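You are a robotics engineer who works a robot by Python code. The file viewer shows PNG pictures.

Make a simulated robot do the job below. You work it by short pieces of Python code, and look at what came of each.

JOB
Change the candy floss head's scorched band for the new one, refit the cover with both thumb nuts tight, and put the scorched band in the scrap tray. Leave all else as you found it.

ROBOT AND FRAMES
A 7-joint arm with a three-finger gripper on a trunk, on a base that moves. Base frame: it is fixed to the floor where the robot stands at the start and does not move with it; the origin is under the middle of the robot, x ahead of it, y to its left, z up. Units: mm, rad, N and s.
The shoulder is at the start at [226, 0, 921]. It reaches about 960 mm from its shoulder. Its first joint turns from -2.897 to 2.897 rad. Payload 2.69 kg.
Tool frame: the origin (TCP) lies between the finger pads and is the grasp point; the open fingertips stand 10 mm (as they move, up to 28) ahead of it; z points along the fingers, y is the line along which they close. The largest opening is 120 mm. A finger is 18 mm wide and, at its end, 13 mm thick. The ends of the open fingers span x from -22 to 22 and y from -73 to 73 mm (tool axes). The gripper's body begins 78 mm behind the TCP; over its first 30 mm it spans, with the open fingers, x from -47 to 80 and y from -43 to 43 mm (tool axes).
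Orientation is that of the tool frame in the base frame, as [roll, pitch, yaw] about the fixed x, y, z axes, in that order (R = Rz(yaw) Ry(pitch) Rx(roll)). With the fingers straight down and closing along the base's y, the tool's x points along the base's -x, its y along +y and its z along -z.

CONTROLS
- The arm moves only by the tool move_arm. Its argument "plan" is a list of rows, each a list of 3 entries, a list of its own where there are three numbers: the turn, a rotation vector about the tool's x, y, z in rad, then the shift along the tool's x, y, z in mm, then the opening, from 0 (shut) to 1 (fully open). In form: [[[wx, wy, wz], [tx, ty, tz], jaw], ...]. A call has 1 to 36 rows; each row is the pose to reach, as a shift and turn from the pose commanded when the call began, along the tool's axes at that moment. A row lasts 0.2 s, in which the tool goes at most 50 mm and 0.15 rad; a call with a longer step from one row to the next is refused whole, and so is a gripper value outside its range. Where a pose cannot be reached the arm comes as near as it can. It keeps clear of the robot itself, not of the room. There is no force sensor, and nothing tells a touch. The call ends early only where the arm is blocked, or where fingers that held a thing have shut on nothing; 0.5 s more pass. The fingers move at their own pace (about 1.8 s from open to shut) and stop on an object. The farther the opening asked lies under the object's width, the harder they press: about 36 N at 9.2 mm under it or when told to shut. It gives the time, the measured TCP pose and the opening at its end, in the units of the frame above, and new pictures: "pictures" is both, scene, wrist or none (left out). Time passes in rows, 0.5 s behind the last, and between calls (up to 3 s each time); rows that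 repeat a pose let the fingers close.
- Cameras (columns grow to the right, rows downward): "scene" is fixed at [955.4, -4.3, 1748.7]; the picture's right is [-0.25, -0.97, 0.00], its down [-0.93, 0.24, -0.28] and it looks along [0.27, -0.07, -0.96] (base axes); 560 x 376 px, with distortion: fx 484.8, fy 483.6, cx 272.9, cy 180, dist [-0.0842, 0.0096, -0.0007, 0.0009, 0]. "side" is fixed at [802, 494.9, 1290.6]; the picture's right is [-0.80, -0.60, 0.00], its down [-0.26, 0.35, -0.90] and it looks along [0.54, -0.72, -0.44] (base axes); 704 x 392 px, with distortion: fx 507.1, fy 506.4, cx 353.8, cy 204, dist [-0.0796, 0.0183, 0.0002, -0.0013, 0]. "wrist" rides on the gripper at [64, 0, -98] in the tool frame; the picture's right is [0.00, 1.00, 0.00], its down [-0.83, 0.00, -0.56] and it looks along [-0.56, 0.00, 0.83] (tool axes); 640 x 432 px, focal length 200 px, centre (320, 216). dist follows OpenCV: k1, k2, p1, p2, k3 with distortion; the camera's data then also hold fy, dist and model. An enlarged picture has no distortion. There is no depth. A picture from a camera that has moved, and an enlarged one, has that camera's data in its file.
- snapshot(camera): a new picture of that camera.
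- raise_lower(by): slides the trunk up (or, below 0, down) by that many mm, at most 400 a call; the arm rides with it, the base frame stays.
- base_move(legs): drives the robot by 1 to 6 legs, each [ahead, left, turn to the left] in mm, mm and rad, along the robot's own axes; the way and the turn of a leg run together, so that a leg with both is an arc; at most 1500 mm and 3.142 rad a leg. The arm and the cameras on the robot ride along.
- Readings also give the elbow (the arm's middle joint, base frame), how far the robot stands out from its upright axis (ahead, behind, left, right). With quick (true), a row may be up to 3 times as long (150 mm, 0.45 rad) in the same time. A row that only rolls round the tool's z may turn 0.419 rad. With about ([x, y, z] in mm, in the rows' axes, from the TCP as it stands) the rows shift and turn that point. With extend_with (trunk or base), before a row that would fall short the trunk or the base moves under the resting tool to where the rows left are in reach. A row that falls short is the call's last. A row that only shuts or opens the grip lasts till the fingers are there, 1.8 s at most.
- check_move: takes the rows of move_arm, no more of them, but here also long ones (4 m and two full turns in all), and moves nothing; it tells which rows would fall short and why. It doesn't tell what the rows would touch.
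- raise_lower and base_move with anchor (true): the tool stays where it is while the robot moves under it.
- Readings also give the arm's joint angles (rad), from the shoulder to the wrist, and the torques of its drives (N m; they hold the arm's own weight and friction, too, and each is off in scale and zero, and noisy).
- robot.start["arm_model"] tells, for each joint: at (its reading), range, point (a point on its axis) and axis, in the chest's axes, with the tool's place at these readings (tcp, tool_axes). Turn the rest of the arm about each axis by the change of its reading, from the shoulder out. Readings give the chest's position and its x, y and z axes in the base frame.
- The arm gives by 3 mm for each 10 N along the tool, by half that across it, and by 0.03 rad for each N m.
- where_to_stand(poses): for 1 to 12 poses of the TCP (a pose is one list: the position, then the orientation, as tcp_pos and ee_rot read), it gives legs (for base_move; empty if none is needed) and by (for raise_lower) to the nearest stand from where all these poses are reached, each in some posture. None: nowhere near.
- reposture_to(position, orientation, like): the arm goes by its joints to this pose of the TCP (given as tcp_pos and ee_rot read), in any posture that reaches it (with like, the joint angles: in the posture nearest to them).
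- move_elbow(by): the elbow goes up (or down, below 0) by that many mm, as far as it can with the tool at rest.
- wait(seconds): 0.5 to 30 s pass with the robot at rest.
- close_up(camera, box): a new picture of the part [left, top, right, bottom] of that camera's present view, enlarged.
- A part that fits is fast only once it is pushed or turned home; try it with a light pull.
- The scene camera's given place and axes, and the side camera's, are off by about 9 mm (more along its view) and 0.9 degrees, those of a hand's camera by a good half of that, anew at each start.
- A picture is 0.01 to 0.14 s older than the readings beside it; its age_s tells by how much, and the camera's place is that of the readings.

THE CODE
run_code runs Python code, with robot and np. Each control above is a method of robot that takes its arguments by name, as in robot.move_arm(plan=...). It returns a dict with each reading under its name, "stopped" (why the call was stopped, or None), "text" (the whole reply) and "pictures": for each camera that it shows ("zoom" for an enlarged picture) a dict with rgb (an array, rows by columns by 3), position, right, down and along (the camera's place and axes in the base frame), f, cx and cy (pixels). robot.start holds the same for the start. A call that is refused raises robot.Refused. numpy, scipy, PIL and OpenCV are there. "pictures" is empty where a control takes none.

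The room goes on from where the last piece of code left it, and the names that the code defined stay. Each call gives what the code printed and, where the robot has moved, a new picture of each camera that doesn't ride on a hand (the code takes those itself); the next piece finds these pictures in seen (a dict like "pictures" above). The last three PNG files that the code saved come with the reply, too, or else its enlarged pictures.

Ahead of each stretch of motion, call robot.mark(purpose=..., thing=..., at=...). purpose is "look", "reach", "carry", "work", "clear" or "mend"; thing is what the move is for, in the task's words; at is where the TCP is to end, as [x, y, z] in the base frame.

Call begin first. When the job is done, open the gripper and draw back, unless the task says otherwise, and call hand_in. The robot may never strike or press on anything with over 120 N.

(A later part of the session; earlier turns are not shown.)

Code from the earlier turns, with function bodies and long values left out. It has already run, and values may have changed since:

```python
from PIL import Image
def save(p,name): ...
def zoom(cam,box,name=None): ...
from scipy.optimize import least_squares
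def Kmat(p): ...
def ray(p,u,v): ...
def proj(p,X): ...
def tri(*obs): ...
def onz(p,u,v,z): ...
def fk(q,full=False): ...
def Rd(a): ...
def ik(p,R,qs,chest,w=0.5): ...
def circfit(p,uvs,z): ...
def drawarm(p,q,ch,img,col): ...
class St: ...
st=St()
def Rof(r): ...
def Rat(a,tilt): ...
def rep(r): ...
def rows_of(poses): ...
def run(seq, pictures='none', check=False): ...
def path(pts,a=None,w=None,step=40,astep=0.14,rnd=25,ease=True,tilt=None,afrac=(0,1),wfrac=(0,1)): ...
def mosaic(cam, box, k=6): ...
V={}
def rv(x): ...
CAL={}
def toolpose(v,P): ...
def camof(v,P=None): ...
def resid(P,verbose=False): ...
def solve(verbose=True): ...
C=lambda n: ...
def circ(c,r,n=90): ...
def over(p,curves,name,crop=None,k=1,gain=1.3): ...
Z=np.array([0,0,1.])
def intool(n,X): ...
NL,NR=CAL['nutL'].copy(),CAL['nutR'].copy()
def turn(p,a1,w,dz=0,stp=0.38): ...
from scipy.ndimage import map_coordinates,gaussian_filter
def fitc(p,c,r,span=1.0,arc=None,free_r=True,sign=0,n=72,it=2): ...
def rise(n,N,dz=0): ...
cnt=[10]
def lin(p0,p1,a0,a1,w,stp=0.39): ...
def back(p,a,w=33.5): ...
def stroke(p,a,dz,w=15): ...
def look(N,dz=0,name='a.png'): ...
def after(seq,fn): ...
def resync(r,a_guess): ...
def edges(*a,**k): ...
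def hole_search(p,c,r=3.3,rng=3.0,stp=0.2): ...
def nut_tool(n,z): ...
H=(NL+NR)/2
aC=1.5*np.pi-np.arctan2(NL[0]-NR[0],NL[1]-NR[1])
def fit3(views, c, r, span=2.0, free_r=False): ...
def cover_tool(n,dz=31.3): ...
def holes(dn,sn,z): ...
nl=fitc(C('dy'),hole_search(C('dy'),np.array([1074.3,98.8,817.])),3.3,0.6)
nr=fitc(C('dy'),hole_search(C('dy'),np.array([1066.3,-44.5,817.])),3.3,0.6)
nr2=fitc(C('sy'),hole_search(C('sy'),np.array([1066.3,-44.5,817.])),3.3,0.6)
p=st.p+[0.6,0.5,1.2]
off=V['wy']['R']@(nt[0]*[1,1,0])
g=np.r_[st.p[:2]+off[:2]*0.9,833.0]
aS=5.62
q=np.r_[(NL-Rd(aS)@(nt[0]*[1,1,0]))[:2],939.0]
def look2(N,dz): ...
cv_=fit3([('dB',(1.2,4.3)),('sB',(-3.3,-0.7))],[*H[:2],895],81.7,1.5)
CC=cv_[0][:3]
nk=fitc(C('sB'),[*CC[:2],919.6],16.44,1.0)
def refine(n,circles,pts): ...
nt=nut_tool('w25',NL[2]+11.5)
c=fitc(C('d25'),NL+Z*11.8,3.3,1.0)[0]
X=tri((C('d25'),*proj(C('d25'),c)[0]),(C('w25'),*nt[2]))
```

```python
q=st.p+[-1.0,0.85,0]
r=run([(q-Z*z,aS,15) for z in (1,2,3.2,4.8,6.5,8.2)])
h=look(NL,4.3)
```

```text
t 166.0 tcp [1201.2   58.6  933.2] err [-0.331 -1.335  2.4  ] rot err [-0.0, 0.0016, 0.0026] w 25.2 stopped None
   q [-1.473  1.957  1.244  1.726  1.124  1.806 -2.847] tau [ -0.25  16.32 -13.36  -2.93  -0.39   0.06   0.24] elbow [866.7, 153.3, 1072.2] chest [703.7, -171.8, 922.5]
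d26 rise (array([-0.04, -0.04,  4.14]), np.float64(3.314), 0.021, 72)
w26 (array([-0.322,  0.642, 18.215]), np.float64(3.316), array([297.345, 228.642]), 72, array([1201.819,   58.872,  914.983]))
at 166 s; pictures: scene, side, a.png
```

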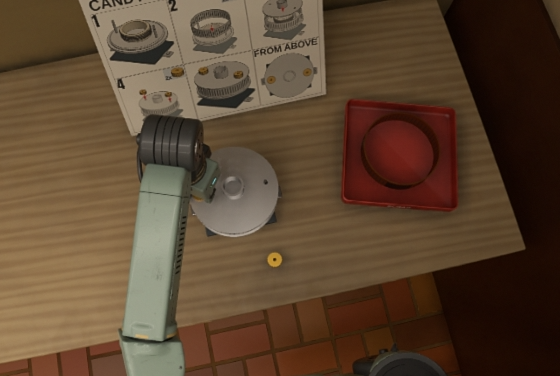

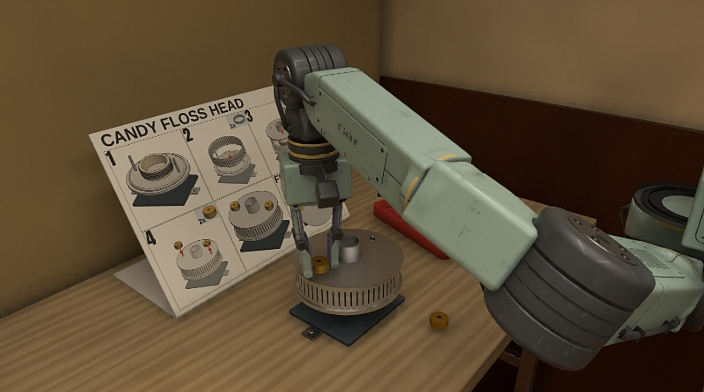

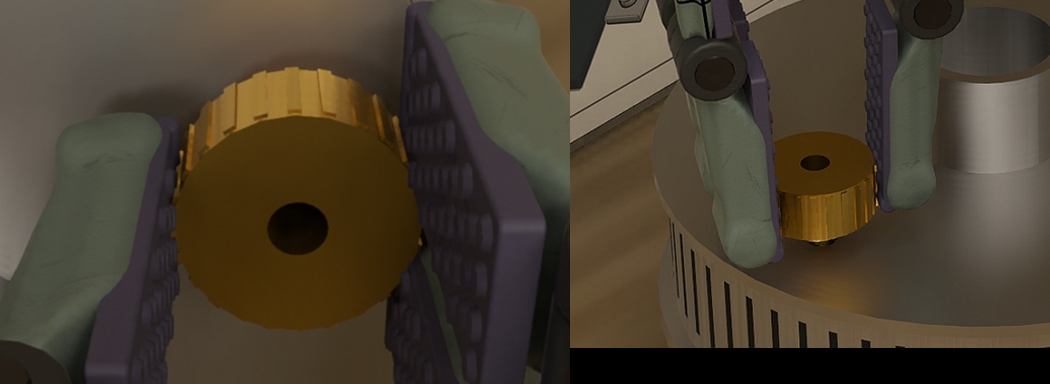

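```python
robot.mark(purpose='work',thing='left thumb nut',at=[1202,60,927])
def first_stroke(offt,a1):
    offt=np.r_[offt[:2],0];c=st.p+Rd(st.a)@offt
    As=np.r_[st.a-0.14,np.linspace(st.a-0.14,a1,16)[1:]]
    r=run([(c-Rd(a)@offt+Z*(a-st.a)/(2*np.pi),a,15) for a in As]);return r,c
r,cL=first_stroke([0.55,0.5],-0.15)
h=look(NL,3.2);print(cL)
```

```text
t 169.7 tcp [1201.1   59.7  930.2] err [-0.774 -0.391  0.318] rot err [-0.0028, -0.0013, -0.0016] w 25.2 stopped None
   q [-1.438  1.869  1.176  1.728  1.194  1.89   2.887] tau [  0.68  16.18 -13.59  -1.55  -0.9   -0.04   0.2 ] elbow [878.5, 165.2, 1038.5] chest [703.6, -171.7, 922.0]
d27 rise (array([-0.14, -0.13, -0.29]), np.float64(3.954), 0.141, 25)
w27 (array([-1.25 ,  0.71 , 19.646]), np.float64(3.349), array([297.394, 229.469]), 72, array([1202.468,   60.118,  910.553]))
[1201.405   60.667  930.8  ]
at 170 s; pictures: scene, side, a.png
```

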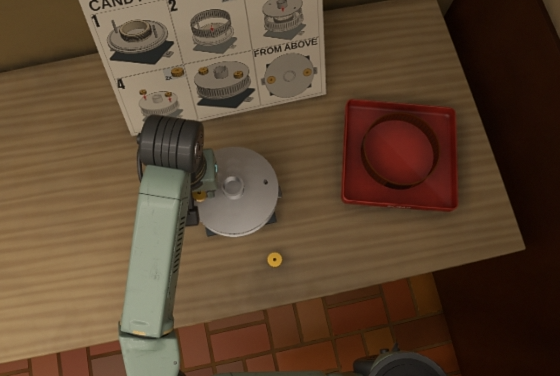

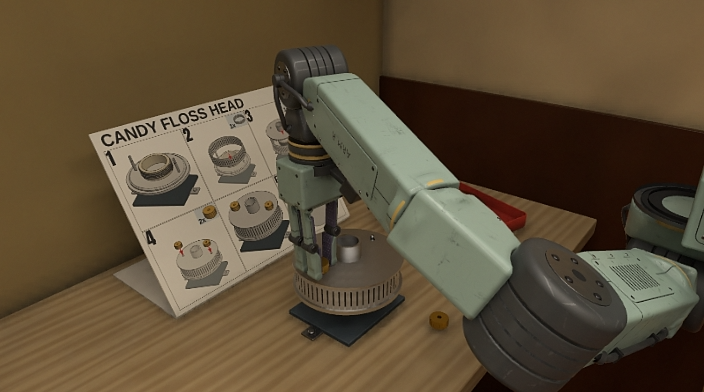

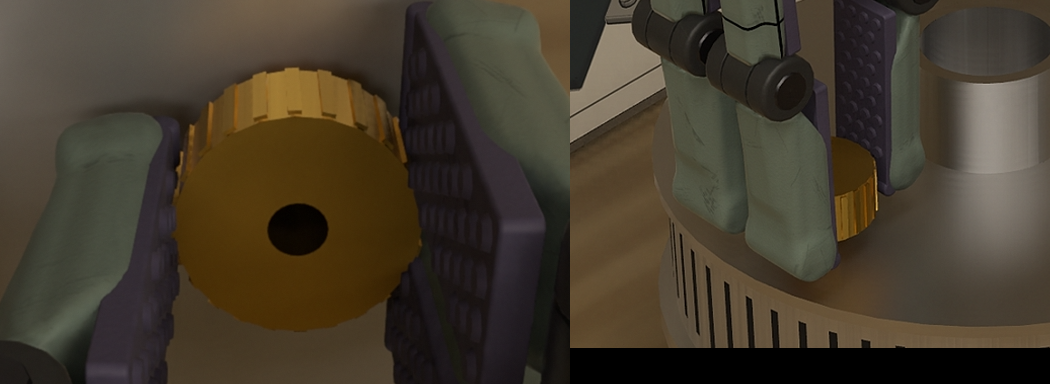

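```python
pL=np.array([1202.3,60.6,926.5+3.2])
r=back(pL,5.65);h=look(NL,3.2)
```

```text
t 173.7 tcp [1201.9   60.2  929.1] err [-0.4 -0.4 -0.6] rot err [0.0003, 0.0037, 0.0046] w 33.3 stopped None
   q [-1.475  1.972  1.264  1.724  1.114  1.791 -2.871] tau [ -0.13  17.44 -14.5   -4.16  -0.12   0.12   0.16] elbow [867.3, 151.5, 1072.9] chest [703.5, -171.9, 922.0]
d28 rise (array([0.  , 0.  , 3.04]), np.float64(3.323), 0.022, 72)
w28 (array([ 1.044,  0.012, 15.219]), np.float64(3.272), array([292.609, 231.548]), 72, array([1201.006,   60.798,  913.883]))
at 174 s; pictures: scene, side, a.png
```

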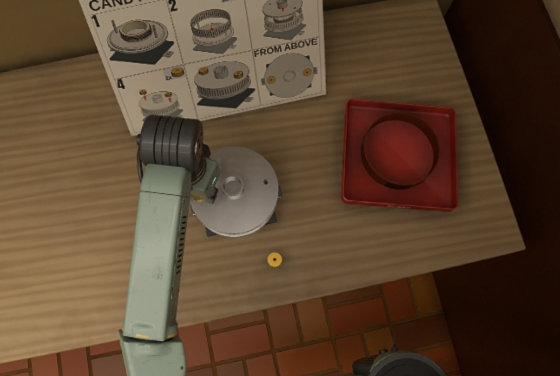

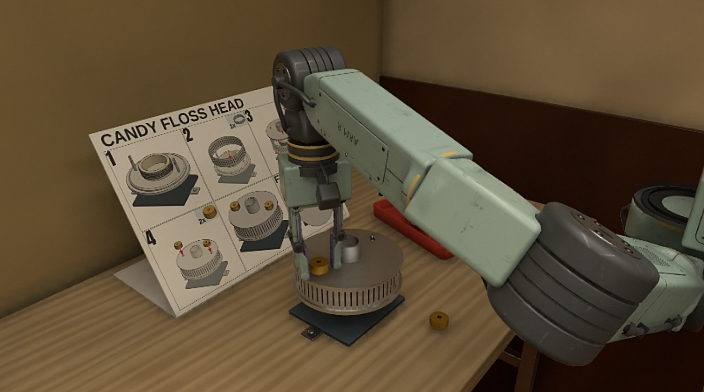

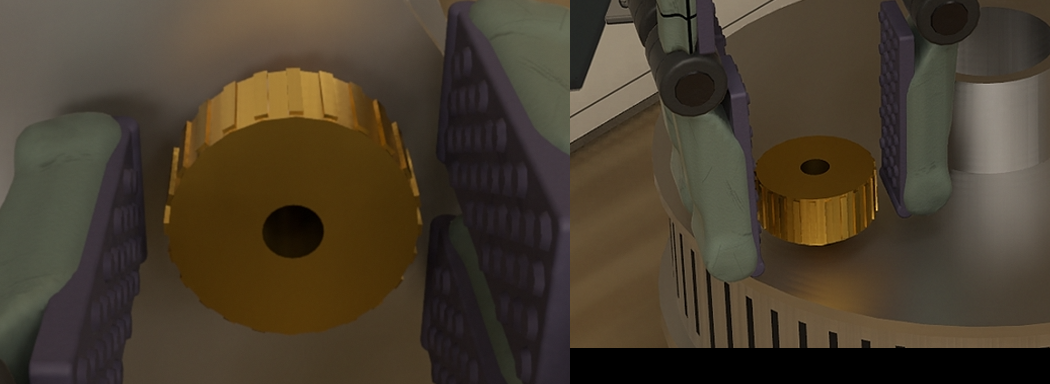

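```python
for k in range(3):
    p=np.array([1202.2,60.7,927.0+h])
    r=stroke(p if k==0 else st.p.copy(),-0.15,-0.92)
    r=back(np.array([1202.2,60.7,927.0+h-0.92]),5.65);h2=look(NL,h-0.92)
    ok=abs(h-h2-0.92)<0.12;h=h2
    if not ok or r['stopped']: break
```

```text
t 177.9 tcp [1202.9   59.7  928.2] err [ 0.7  -1.   -0.92] rot err [0.002, -0.003, 0.0014] w 25.5 stopped None
   q [-1.433  1.857  1.171  1.73   1.208  1.899  2.88 ] tau [ -1.14  17.92 -14.85  -2.31  -0.13   0.78   0.26] elbow [878.8, 161.7, 1037.4] chest [703.2, -172.1, 920.3]
t 181.9 tcp [1201.5   61.1  928.5] err [-0.7   0.4  -0.62] rot err [0.0017, 0.0002, 0.0016] w 33.2 stopped None
   q [-1.475  1.962  1.257  1.726  1.124  1.796 -2.871] tau [  0.02  17.85 -14.94  -4.13   0.03   0.     0.24] elbow [868.2, 156.4, 1069.7] chest [703.8, -172.1, 921.0]
d29 rise (array([0.01, 0.01, 2.13]), np.float64(3.3), 0.018, 72)
w29 (array([ 0.181, -1.065, 15.527]), np.float64(3.288), array([282.402, 237.146]), 72, array([1200.721,   60.342,  912.973]))
t 186.0 tcp [1202.6   58.6  929.1] err [ 0.4 -2.1  0.9] rot err [0.0037, 0.0007, -0.0016] w 25.9 stopped None
   q [-1.44   1.873  1.187  1.731  1.196  1.881  2.889] tau [  0.58  16.64 -13.46  -2.71  -0.22   0.03   0.25] elbow [874.0, 162.9, 1043.8] chest [703.8, -172.1, 921.4]
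t 190.2 tcp [1202.6   59.1  928.7] err [ 0.4  -1.6   0.49] rot err [0.0011, -0.0006, 0.0036] w 33.4 stopped None
   q [-1.484  1.983  1.271  1.731  1.107  1.775 -2.864] tau [ -0.19  17.56 -14.28  -3.46  -0.15  -0.14   0.16] elbow [859.9, 151.7, 1074.3] chest [702.6, -171.6, 921.4]
d30 rise (array([-0.  , -0.  ,  1.21]), np.float64(3.314), 0.018, 72)
w30 (array([-0.661, -0.173, 16.648]), np.float64(3.319), array([290.296, 238.593]), 68, array([1203.042,   58.555,  912.053]))
t 194.5 tcp [1202.7   59.9  926.5] err [ 0.5  -0.8  -0.79] rot err [0.001, -0.0029, -0.0036] w 25.8 stopped None
   q [-1.429  1.838  1.162  1.735  1.22   1.908  2.878] tau [ -1.2   17.85 -14.25  -2.5   -0.15   0.85   0.21] elbow [881.9, 165.4, 1032.9] chest [703.1, -171.2, 922.3]
t 198.5 tcp [1201.6   59.2  927. ] err [-0.6  -1.5  -0.29] rot err [0.0009, -0.0005, 0.0026] w 33.6 stopped None
   q [-1.482  1.969  1.265  1.737  1.119  1.78  -2.871] tau [ -0.32  17.21 -14.66  -4.2   -0.03  -0.14   0.2 ] elbow [864.1, 153.5, 1070.6] chest [703.0, -171.2, 922.2]
d31 rise (array([-0.  , -0.  ,  0.29]), np.float64(3.315), 0.019, 72)
w31 (array([-0.157, -0.058, 15.867]), np.float64(3.312), array([291.631, 238.198]), 66, array([1201.699,   59.044,  911.133]))
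at 198 s; pictures: scene, side, a.png
```

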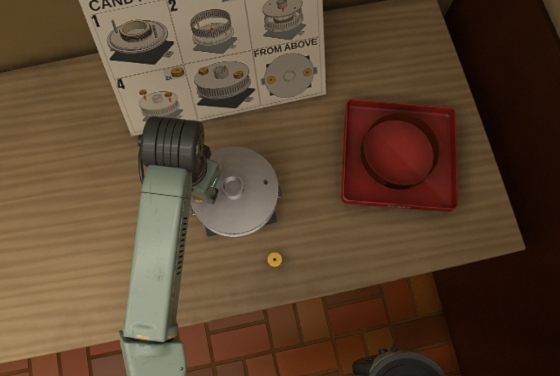

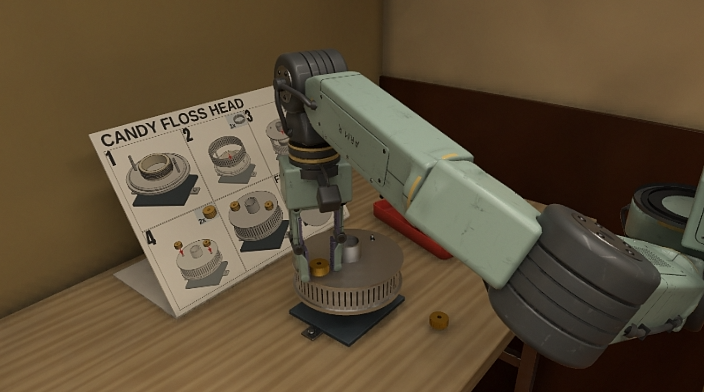

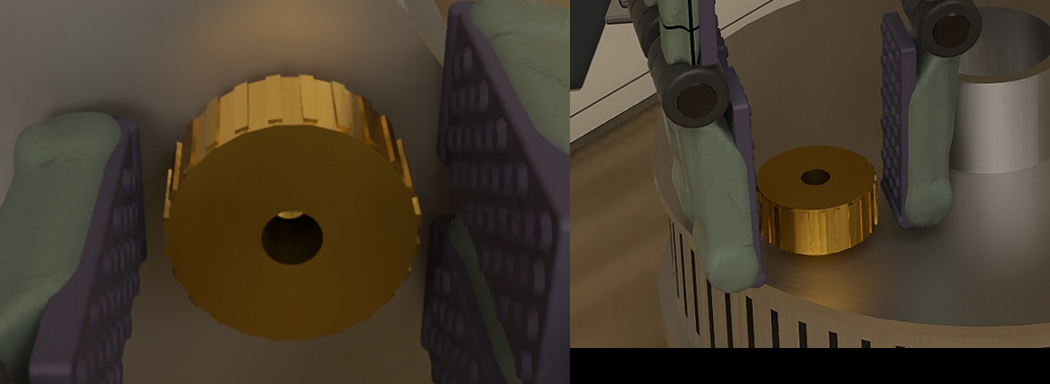

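```python
def phase(n,z):
    p=C(n);nt=nut_tool(n,z);c=nt[4];t=np.linspace(-0.9,0.9,400);R=V[n]['R'];im=np.log(np.asarray(p['rgb'],float).sum(2)+20)
    X=c+13.55*(np.cos(t)[:,None]*R[:,0]+np.sin(t)[:,None]*R[:,1])-Z*0.8
    uv=proj(p,X);g=map_coordinates(gaussian_filter(im,1),[uv[:,1],uv[:,0]],order=1);g=np.abs(g-gaussian_filter(g,25))
    return round(float(np.angle((g*np.hanning(400)*np.exp(24j*t)).sum())/24),3),nt[2]
strip=[]
def peek(N):
    cnt[0]+=1;n='w%d'%cnt[0];V[n]=mosaic('wrist',[278,165,373,229],6);print('   a',round(st.a,2),'phase',phase(n,N[2]))
    strip.append(V[n]['rgb'][50:360,150:440]);Image.fromarray(np.hstack(strip[-5:])).save('a.png')
p=st.p.copy()
r=run([(p,st.a,15)]+lin(p,p-Z*0.2,st.a,4.4,15,0.33));peek(NL)
p=st.p.copy()
r=run(lin(p,p-Z*0.1,st.a,3.85,15,0.2));peek(NL)
```

```text
t 200.4 tcp [1201.5   59.3  926.9] err [-0.7  -1.4  -0.19] rot err [-0.0007, -0.0019, 0.0046] w 25.0 stopped None
   q [-1.459  1.908  1.216  1.733  1.164  1.841 -1.649] tau [  0.05  17.83 -14.59  -3.22   0.08   0.05   0.16] elbow [873.0, 159.7, 1051.0] chest [702.2, -171.7, 922.3]
   a 4.4 phase (0.05, array([290.442, 238.361]))
t 201.8 tcp [1201.5   59.3  926.8] err [-0.7  -1.4  -0.19] rot err [-0.0032, 0.0021, 0.0016] w 25.0 stopped None
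   q [-1.452  1.892  1.206  1.733  1.176  1.857 -1.101] tau [ -0.03  18.66 -16.52  -3.98   0.1   -0.17   0.18] elbow [872.6, 162.3, 1048.4] chest [702.3, -171.7, 922.5]
   a 3.85 phase (-0.012, array([290.316, 238.184]))
at 202 s; pictures: scene, side, a.png
```

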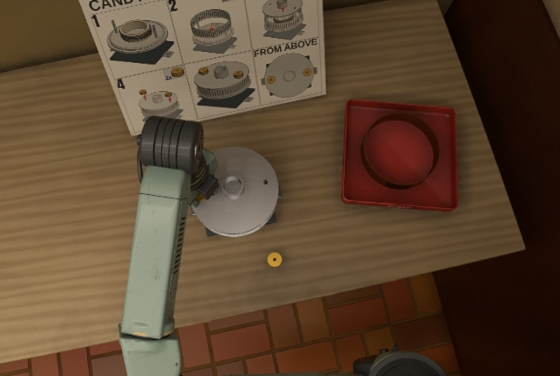

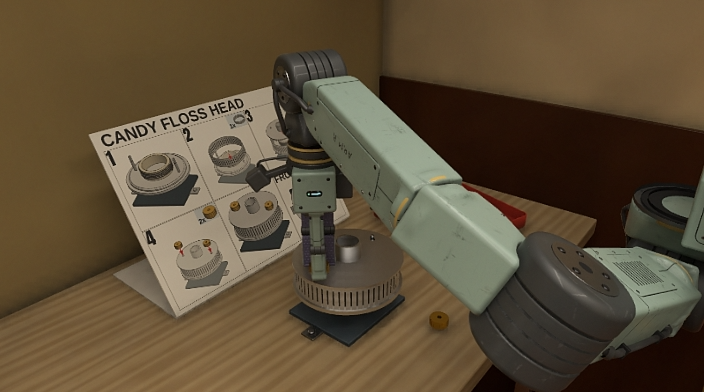

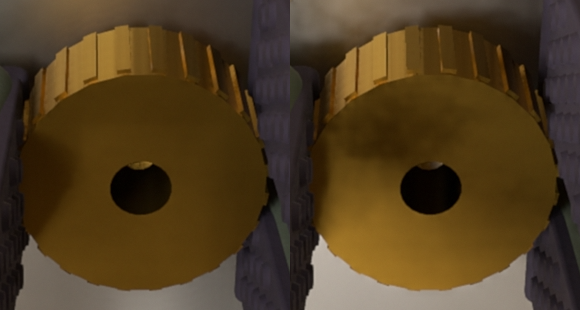

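```python
for k in range(4):
    p=st.p.copy()
    r=run(lin(p,p-Z*0.05,st.a,st.a-0.39,15,0.2));peek(NL)
    if r['joint torques'][6]>0.36 or r['stopped']: break
```

```text
t 202.6 tcp [1201.5   59.4  926.8] err [-0.7  -1.3  -0.14] rot err [-0.0014, 0.002, 0.0046] w 25.0 stopped None
   q [-1.454  1.897  1.211  1.733  1.171  1.852 -0.714] tau [  0.44  18.4  -16.78  -3.92   0.09  -0.1    0.33] elbow [874.0, 160.1, 1048.6] chest [702.3, -171.7, 922.7]
   a 3.46 phase (-0.105, array([290.319, 238.279]))
t 203.3 tcp [1201.6   59.4  926.8] err [-0.6  -1.3  -0.09] rot err [-0.0013, 0.0042, 0.0166] w 25.0 stopped None
   q [-1.454  1.902  1.215  1.731  1.168  1.85  -0.333] tau [  0.52  18.91 -17.99  -3.91   0.13   0.02   0.71] elbow [874.2, 159.2, 1053.5] chest [703.9, -171.0, 922.7]
   a 3.07 phase (-0.12, array([290.515, 238.689]))
at 203 s; pictures: scene, side, a.png
```

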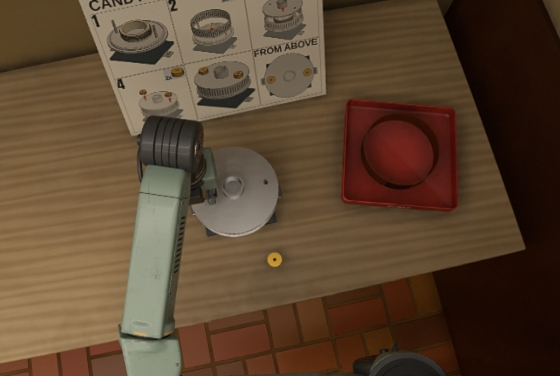

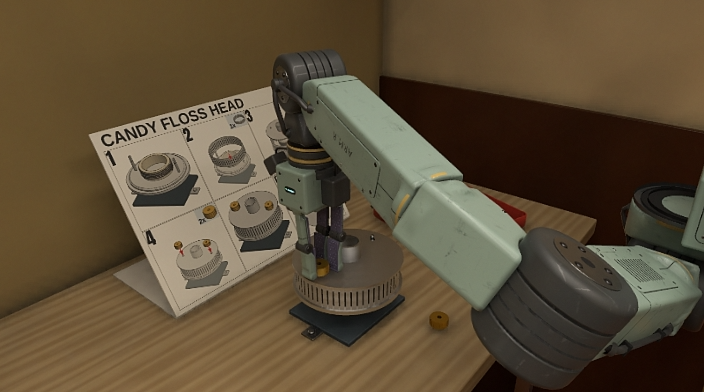

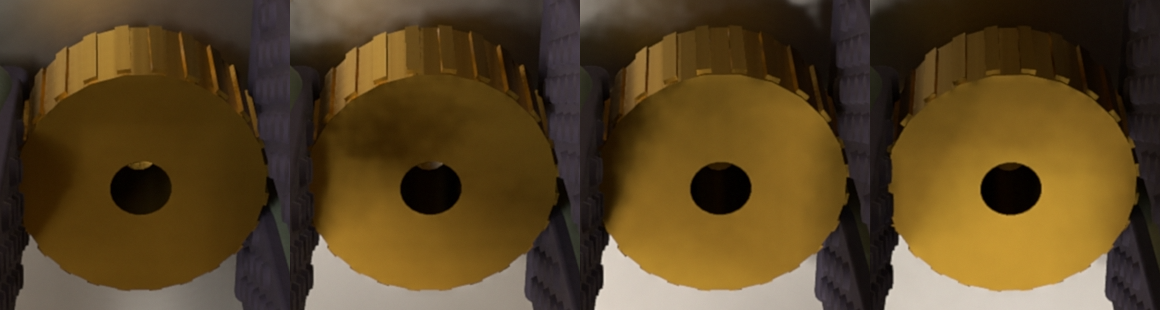

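```python
p=st.p.copy()
r=run(lin(p,p,st.a,st.a-0.2,15,0.1));peek(NL)
```

```text
t 204.3 tcp [1201.9   59.3  926.9] err [-0.3  -1.4   0.01] rot err [0.0, 0.0026, 0.0196] w 25.6 stopped None
   q [-1.445  1.878  1.196  1.733  1.189  1.871 -0.147] tau [  0.49  19.16 -16.03  -3.78  -0.12  -0.07   0.88] elbow [876.3, 160.4, 1043.9] chest [703.9, -171.0, 922.8]
   a 2.87 phase (0.077, array([290.588, 241.51 ]))
at 204 s; pictures: scene, side, a.png
```

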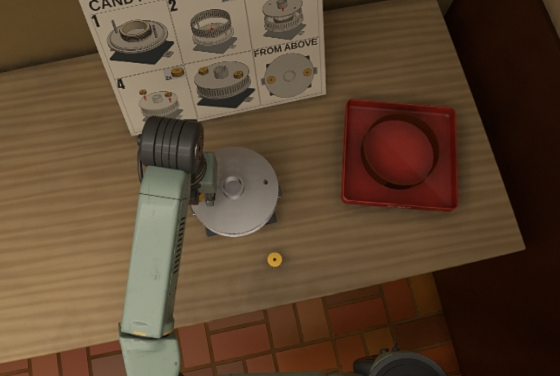

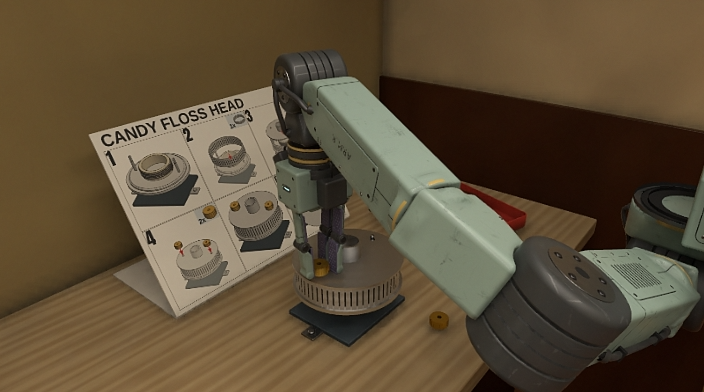

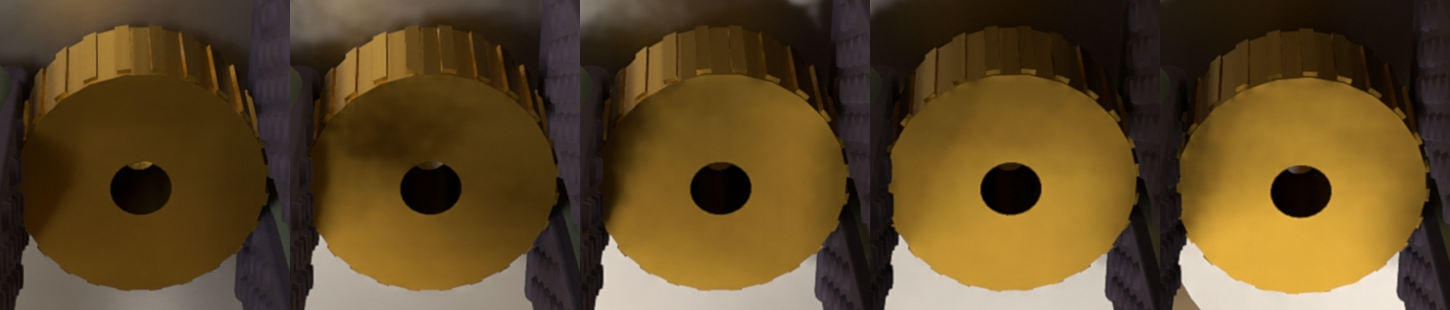

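```python
p=st.p.copy();a=st.a
robot.mark(purpose='clear',thing='left thumb nut',at=(p+Z*28).tolist())
r=run([(p,a,35),(p+Z*10,a,35),(p+Z*28,a,35)])
g=np.array([1066.3,-44.3,833.0])
robot.mark(purpose='reach',thing='right thumb nut',at=g.tolist())
r=run(path([p+Z*42+[-12,-3,0],[g[0]+4,g[1]+4,962],g+Z*55,g+Z*20],a=4.5,w=35,step=34,astep=0.148,rnd=28))
V['wC']=mosaic('wrist',[278,150,373,214],6);save(V['wC'],'a.png');nt=nut_tool('wC',817);print(nt)
off=V['wC']['R']@(nt[0]*[1,1,0]);print(off)
V['dC']=mosaic('side',[285,222,410,325],6);save(V['dC'],'b.png');print(rise('dC',NL,0))
V['sC']=mosaic('scene',[180,138,290,242],6);save(V['sC'],'c.png')
cv_=fit3([('dC',(-0.4,4.0)),('sC',(-1.7,2.0))],[*H[:2],895],81.7,1.5);print(cv_);CC=cv_[0][:3]
nk=fitc(C('sC'),[*CC[:2],919.6],16.44,1.0);print(nk)
```

```text
t 206.1 tcp [1202.1   60.8  953.6] err [-0.1   0.1  -1.29] rot err [0.0005, 0.0004, -0.0004] w 34.9 stopped None
   q [-1.431  1.913  1.166  1.677  1.162  1.911 -0.112] tau [ -0.39  17.32 -14.47  -3.47  -0.02  -0.1    0.21] elbow [881.7, 155.9, 1055.6] chest [703.7, -171.0, 922.7]
t 209.0 tcp [1065.5  -44.8  852.5] err [-0.8 -0.5 -0.5] rot err [-0.0002, 0.0041, -0.0014] w 34.9 stopped None
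   q [-1.756  1.918  1.134  2.37   1.018  1.606 -2.053] tau [ -0.4   11.84 -12.4   -5.28  -0.02   0.01   0.2 ] elbow [770.1, 162.4, 1059.2] chest [702.2, -170.9, 920.8]
(array([ 0.243,  0.329, 35.498]), np.float64(3.289), array([289.946, 243.62 ]), 72, array([1065.726,  -44.709,  817.   ]))
[ 0.373  0.168 -0.002]
(array([ 0.03,  0.03, -0.09]), np.float64(3.33), 0.016, 72)
(array([1199.617,   -0.09 ,  894.84 ,   -0.001,   -0.001,   81.7  ]), 149, 158)
(array([1199.801,   -0.042,  919.6  ]), np.float64(16.425), 0.023, 70)
at 209 s; pictures: scene, side, a.png, b.png, c.png
```

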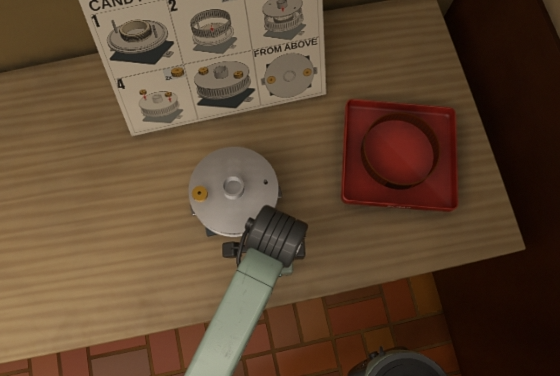

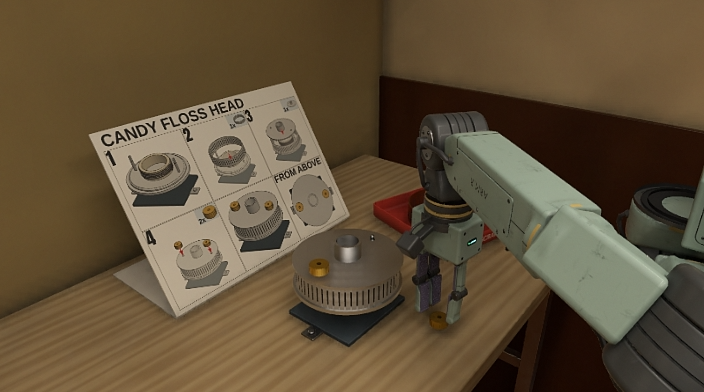

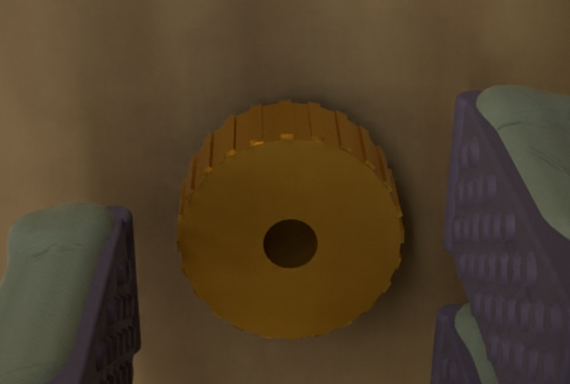

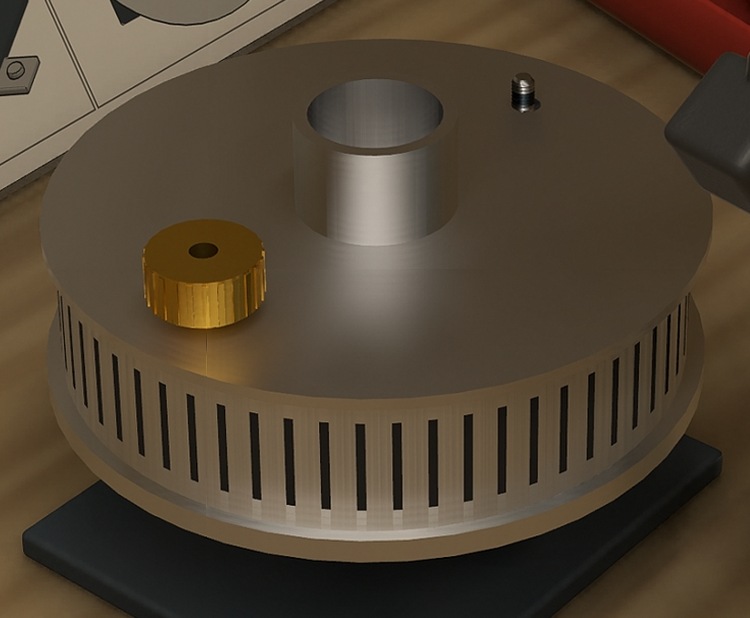

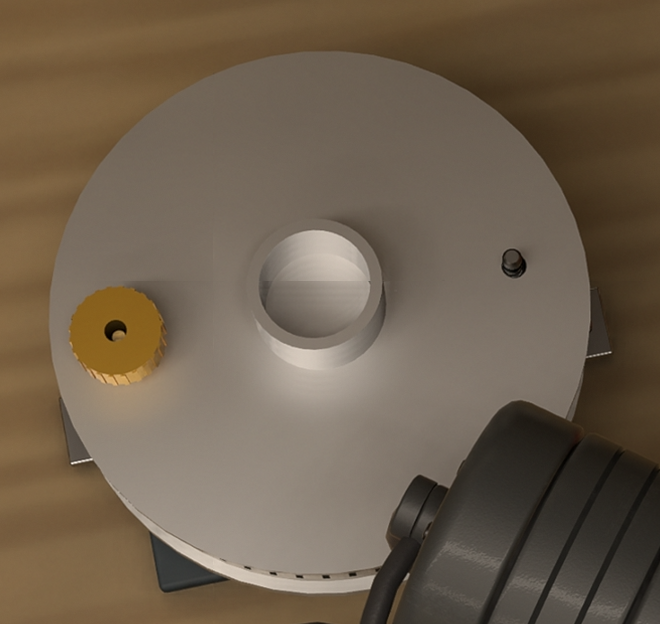

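```python
g=np.r_[st.p[:2]+off[:2]*0.8,833.2];a=st.a
r=run([(g+Z*11,a,35),(g+Z*3,a,35),(g,a,35),(g,a,15)])
V['wD']=mosaic('wrist',[278,165,373,229],6);nt=nut_tool('wD',817);print(nt);offR=nt[0].copy()
robot.mark(purpose='carry',thing='right thumb nut',at=[1198.4,-59.7,931])
aS=5.33;q=np.r_[(NR-Rd(aS)@(nt[0]*[1,1,0]))[:2]+[0,0.7],939.0]
r=run(after([(g+Z*6,a,15)],lambda:path([[g[0]+3,g[1],962],q+Z*22,q],a=aS,step=32,rnd=26)))
look2(NR,12)
V['wE']=mosaic('wrist',[240,20,520,280],4);save(V['wE'],'b.png')
V['sE']=mosaic('scene',[230,150,310,205],6);save(V['sE'],'c.png')
```

```text
t 210.9 tcp [1066.4  -45.8  831.6] err [-0.198 -1.634 -1.6  ] rot err [-0.0009, 0.0053, 0.0006] w 25.1 stopped None
   q [-1.752  1.904  1.187  2.398  1.063  1.571 -2.065] tau [ -0.43  12.13 -11.97  -4.43  -0.05  -0.05   0.15] elbow [772.2, 166.3, 1049.6] chest [702.2, -171.0, 920.8]
(array([ 0.393,  0.158, 14.598]), np.float64(3.257), array([294.077, 239.74 ]), 72, array([1066.559,  -45.492,  817.   ]))
t 213.8 tcp [1197.8  -59.   938.1] err [-0.735  0.396 -0.9  ] rot err [-0.0038, -0.0022, -0.0024] w 25.1 stopped None
   q [-1.354  2.023  1.197  1.881  1.016  1.749 -2.845] tau [  0.03  15.11 -13.21  -5.54  -0.03   0.08   0.21] elbow [903.0, 130.5, 1089.7] chest [702.6, -171.5, 921.7]
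d37 rise (array([ 0.54,  0.38, 10.12]), np.float64(3.351), 0.043, 66)
w37 (array([-1.106,  0.259, 17.156]), np.float64(3.375), array([294.066, 239.732]), 65, array([1198.686,  -59.854,  920.951]))
nut - stud: tri [ 0.591 -0.157  9.835] [0.28, 0.28] side only [-1.506  3.299 12.   ]
at 214 s; pictures: scene, side, a.png, b.png, c.png
```

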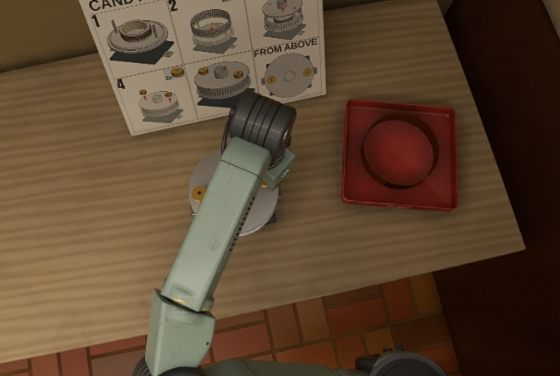

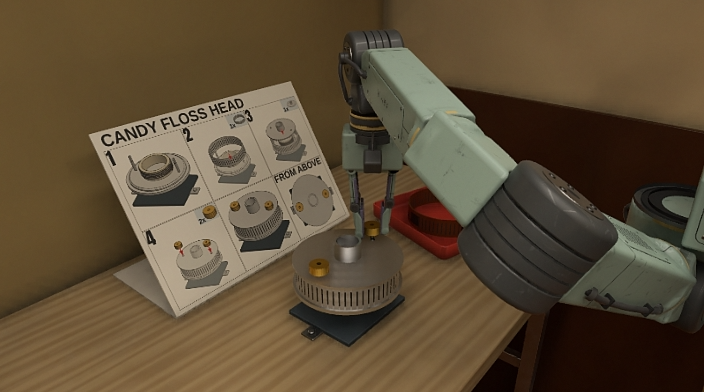

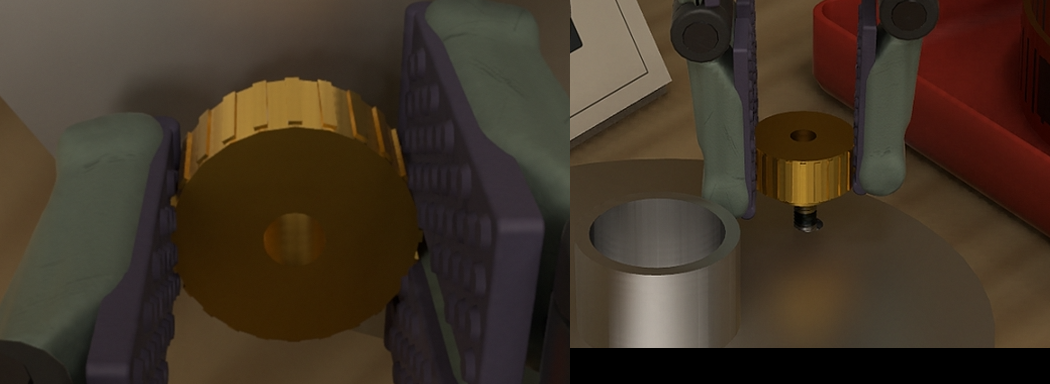

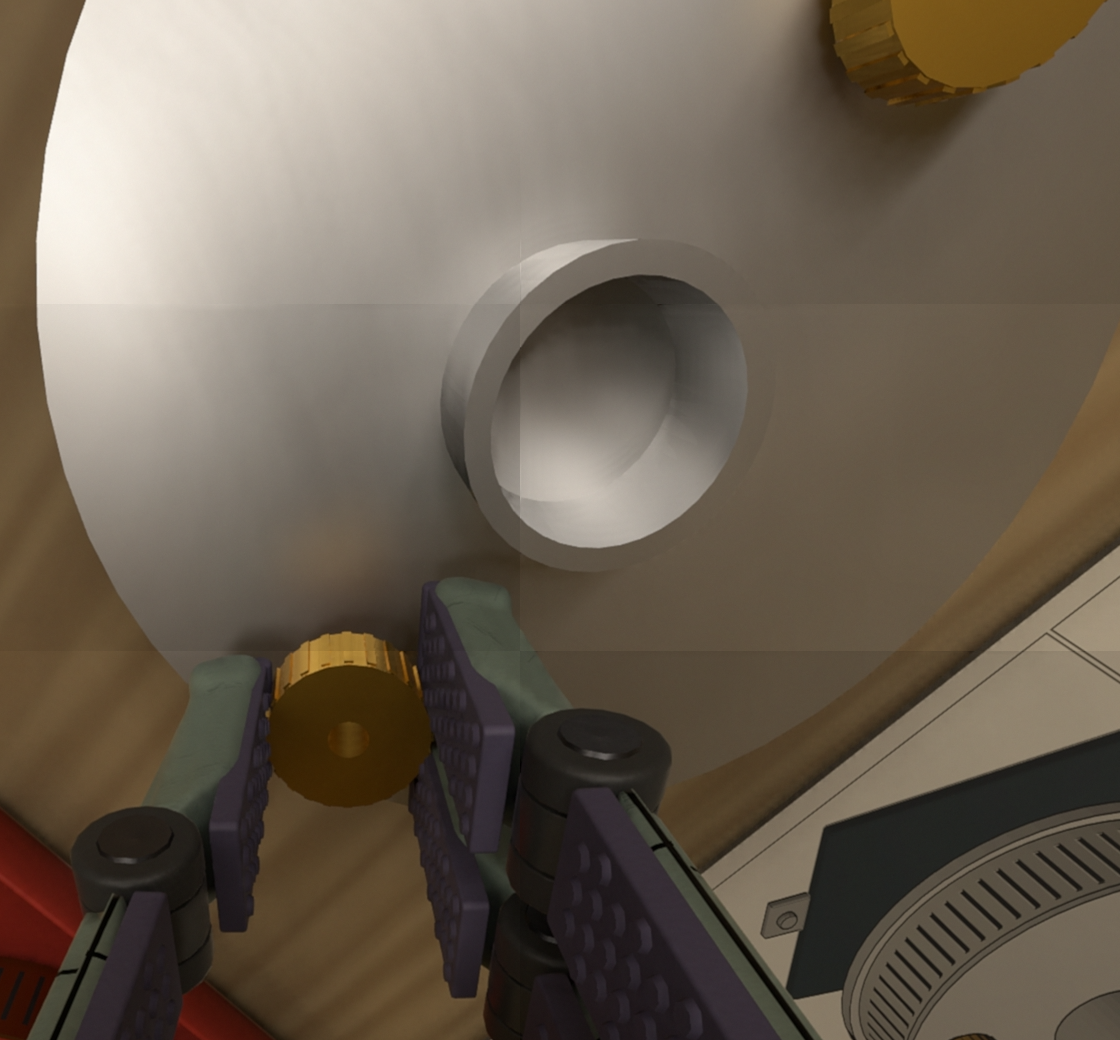

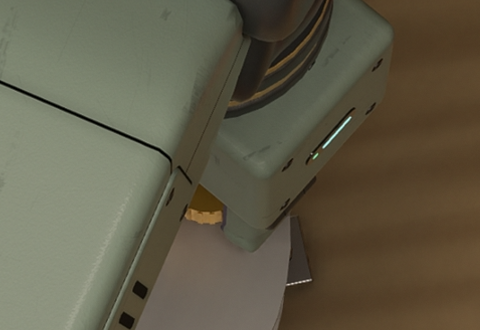

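```python
refine('wE',[(CC,81.7,(3.1,4.2)),(CC,81.7,(-0.8,0.5)),(nk[0],16.43,None)],[])
nt=nut_tool('w37',NR[2]+10);c=fitc(C('d37'),NR+Z*10.1+[.5,.4,0],3.3,1.0)[0]
X=tri((C('d37'),*proj(C('d37'),c)[0]),(C('w37'),*nt[2]));print(X[0]-NR,X[1],intool('w37',X[0]))
print(fitc(C('sE'),X[0],13.4,1.0,arc=(2.3,3.5),free_r=False))
```

```text
refined [ 0.391  0.879 -0.735 -0.032  0.916 -0.288] 172 173 []
[ 0.06   1.239 10.655] [0.11, 0.11] [-0.354  0.1   15.881]
(array([1198.602,  -58.598,  921.486]), 13.4, 0.064, 40)
at 214 s; pictures: none, as the robot has not moved
```

```python
q=st.p+[-0.05,-0.9,0]
r=run([(q-Z*z,aS,15) for z in (1,2,3.2,4.8,6.4,7.9)])
h=look(NR,4.3)
```

```text
t 215.3 tcp [1198.   -59.7  931.8] err [-0.485  0.596  0.7  ] rot err [0.0049, 0.0028, -0.0014] w 25.1 stopped None
   q [-1.351  2.021  1.21   1.894  1.023  1.738 -2.854] tau [  1.8   14.46 -13.85  -4.6   -0.57  -1.22   0.25] elbow [903.5, 134.6, 1089.6] chest [702.4, -171.2, 921.7]
d38 rise (array([-0.01, -0.01,  4.19]), np.float64(3.336), 0.03, 71)
w38 (array([-0.856,  0.245, 16.776]), np.float64(3.314), array([294.084, 239.516]), 72, array([1198.648,  -60.208,  915.021]))
at 215 s; pictures: scene, side, a.png
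```

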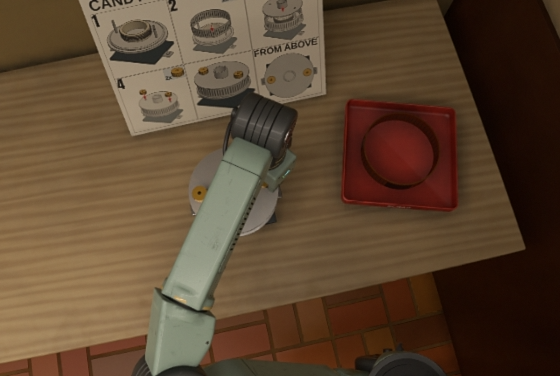

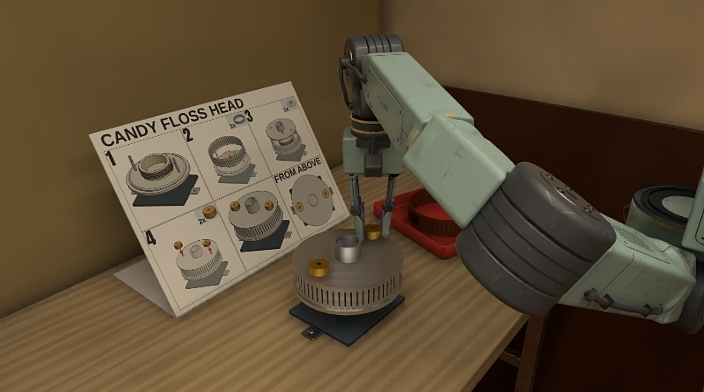

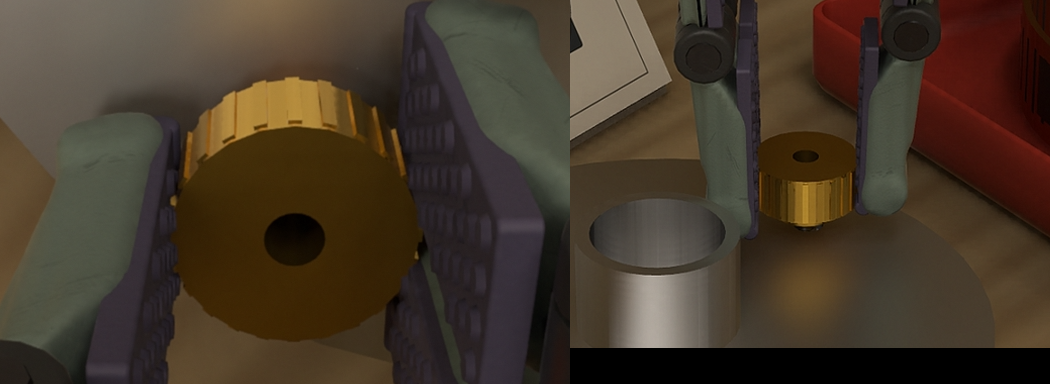

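```python
robot.mark(purpose='work',thing='right thumb nut',at=[1198.4,-59.7,927])
r,cR=first_stroke([-0.3,0.1],-0.42);print(cR)
xy=np.array([1198.7,-59.7])
r=back(np.r_[xy,927.2+3.1],5.35);h=look(NR,3.2)
if abs(h-3.15)<0.2:
  for k in range(3):
    r=stroke(st.p.copy(),-0.42,-0.92)
    r=back(st.p.copy(),5.35);h2=look(NR,h-0.92)
    ok=abs(h-h2-0.92)<0.12;h=h2
    if not ok or r['stopped']: break
```

```text
t 218.9 tcp [1197.5  -60.4  930.9] err [-0.926  0.051  0.715] rot err [0.0038, 0.008, 0.0004] w 25.1 stopped None
   q [-1.278  1.866  1.117  1.894  1.124  1.887  2.81 ] tau [  1.84  15.57 -14.12  -3.13  -0.61  -1.4    0.28] elbow [931.3, 146.0, 1040.0] chest [702.6, -171.2, 921.8]
[1198.74   -60.482  931.1  ]
t 223.1 tcp [1198.8  -60.7  930.1] err [ 0.1 -1.  -0.2] rot err [-0.0024, -0.0025, 0.0076] w 33.0 stopped None
   q [-1.354  2.026  1.216  1.895  1.019  1.724 -2.878] tau [  0.13  14.79 -13.33  -4.94  -0.01  -0.02   0.11] elbow [901.6, 131.5, 1092.9] chest [702.7, -171.1, 922.1]
d39 rise (array([-0.01, -0.01,  3.26]), np.float64(3.329), 0.03, 72)
w39 (array([ 0.833, -0.562, 16.005]), np.float64(3.302), array([287.025, 229.631]), 72, array([1197.891,  -60.442,  914.091]))
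t 227.4 tcp [1198.3  -61.6  930.3] err [-0.4  -1.9   0.92] rot err [0.0021, -0.0012, -0.0036] w 25.4 stopped None
   q [-1.283  1.869  1.122  1.899  1.126  1.873  2.817] tau [  0.15  15.32 -14.66  -3.73   0.1   -0.05   0.25] elbow [928.0, 142.1, 1042.6] chest [702.6, -171.1, 921.9]
t 231.4 tcp [1198.1  -61.3  930.4] err [-0.6  -1.6   1.02] rot err [-0.0044, -0.0015, 0.0046] w 33.9 stopped None
   q [-1.349  2.005  1.206  1.901  1.033  1.738 -2.887] tau [  0.25  15.25 -14.13  -5.3    0.08   0.02   0.14] elbow [905.6, 135.2, 1083.1] chest [702.6, -171.3, 922.6]
d40 rise (array([0.  , 0.  , 2.33]), np.float64(3.319), 0.028, 71)
w40 (array([-0.178,  0.254, 17.24 ]), np.float64(3.339), array([294.111, 231.983]), 72, array([1198.436,  -61.4  ,  913.161]))
t 235.7 tcp [1199.1  -60.5  927.7] err [ 0.4  -0.8  -0.76] rot err [0.0043, 0.0012, 0.0014] w 25.4 stopped None
   q [-1.276  1.855  1.115  1.901  1.136  1.885  2.805] tau [  0.64  15.58 -14.01  -3.12  -0.71  -0.37   0.24] elbow [934.2, 145.4, 1037.8] chest [702.6, -171.0, 922.0]
t 239.7 tcp [1199.   -60.6  928. ] err [ 0.3  -0.9  -0.46] rot err [0.0027, -0.0027, 0.0036] w 32.8 stopped None
   q [-1.354  2.023  1.215  1.901  1.026  1.724 -2.88 ] tau [ -0.47  14.14 -13.45  -4.22  -0.07  -0.12   0.19] elbow [901.1, 133.8, 1090.0] chest [703.1, -172.4, 920.6]
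d41 rise (array([-0.01, -0.01,  1.42]), np.float64(3.311), 0.03, 70)
w41 (array([ 1.137, -0.164, 15.748]), np.float64(3.285), array([290.828, 228.339]), 65, array([1198.231,  -59.775,  912.251]))
t 244.0 tcp [1198.4  -60.9  925.9] err [-0.3  -1.2  -1.64] rot err [0.005, 0.0052, -0.0036] w 25.3 stopped None
   q [-1.285  1.876  1.131  1.899  1.121  1.868  2.822] tau [  0.28  16.34 -14.57  -4.49   0.55  -0.67   0.2 ] elbow [926.2, 146.3, 1043.4] chest [703.0, -172.2, 921.1]
t 248.0 tcp [1198.4  -60.9  926.3] err [-0.3  -1.2  -1.24] rot err [0.0019, -0.0033, 0.0016] w 33.5 stopped None
   q [-1.347  2.     1.204  1.902  1.038  1.74  -2.889] tau [ -0.23  15.41 -14.14  -4.33   0.04   0.03   0.09] elbow [905.7, 137.0, 1082.5] chest [702.9, -171.2, 921.6]
d42 rise (array([-0.02, -0.01,  0.51]), np.float64(3.308), 0.024, 72)
w42 (array([ 1.318, -0.04 , 14.956]), np.float64(3.266), array([292.227, 230.559]), 68, array([1197.631,  -59.867,  911.341]))
at 248 s; pictures: scene, side, a.png
```

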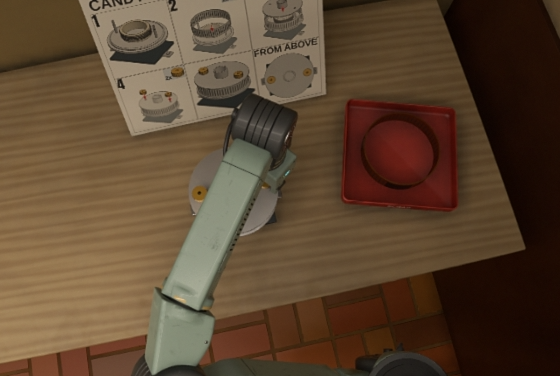

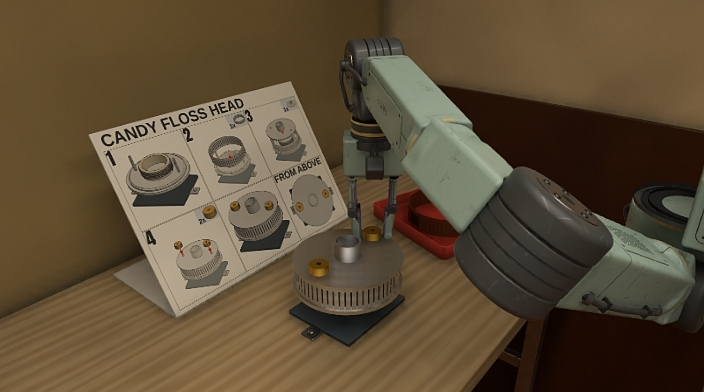

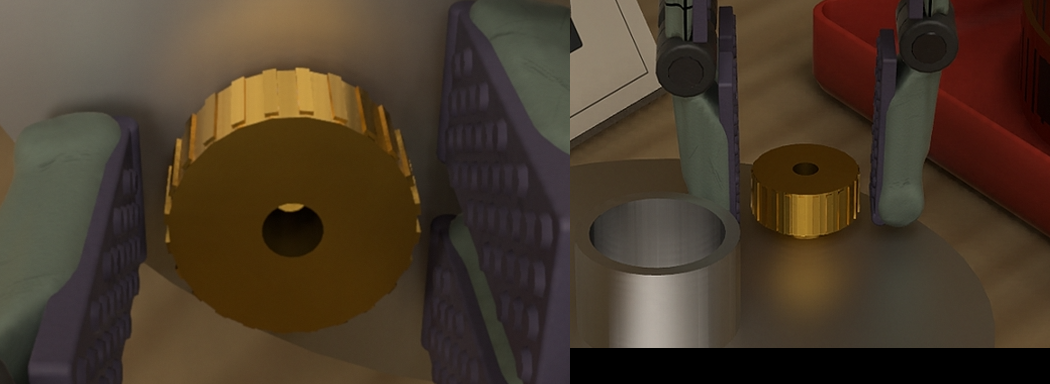

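```python
strip=[]
p=st.p.copy()
r=run([(p,st.a,15)]+lin(p,p+[-0.2,0.2,-0.43],st.a,2.7,15,0.34));peek(NR)
for k in range(7):
    tq=r['joint torques'][6]
    if tq>0.82 or r['stopped']: break
    d=0.39 if tq<0.45 else 0.2
    p=st.p.copy();r=run(lin(p,p-Z*d/6.28,st.a,st.a-d,15,d/2+0.001));peek(NR)
    if tq>0.6 and r['joint torques'][6]<tq+0.05: break
```

```text
t 250.7 tcp [1199.5  -58.5  927.7] err [1.   1.   0.59] rot err [0.0013, 0.0047, 0.0146] w 25.2 stopped None
   q [-1.304  1.909  1.152  1.895  1.098  1.833 -0.295] tau [  0.76  16.46 -14.71  -2.92  -0.6   -0.36   0.49] elbow [920.5, 143.0, 1052.9] chest [702.9, -171.2, 921.2]
   a 2.7 phase (-0.1, array([298.092, 238.313]))
t 251.7 tcp [1198.1  -60.1  926.3] err [-0.4   -0.6   -0.778] rot err [-0.0031, 0.0025, 0.0046] w 25.2 stopped None
   q [-1.288  1.876  1.129  1.895  1.119  1.862 -0.103] tau [ -0.61  15.69 -13.88  -3.44  -0.62   0.97   0.41] elbow [924.5, 146.0, 1043.9] chest [703.0, -171.4, 921.3]
   a 2.5 phase (-0.012, array([294.329, 246.713]))
t 252.4 tcp [1198.5  -60.2  927. ] err [ 0.    -0.7   -0.016] rot err [-0.0057, -0.0028, 0.0216] w 25.2 stopped None
   q [-1.299  1.89   1.141  1.901  1.108  1.841  0.278] tau [ -1.25  16.06 -14.08  -4.41   0.73   0.66   0.88] elbow [923.6, 145.1, 1048.0] chest [702.4, -171.4, 921.8]
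   a 2.11 phase (0.101, array([290.314, 248.953]))
at 252 s; pictures: scene, side, a.png
```

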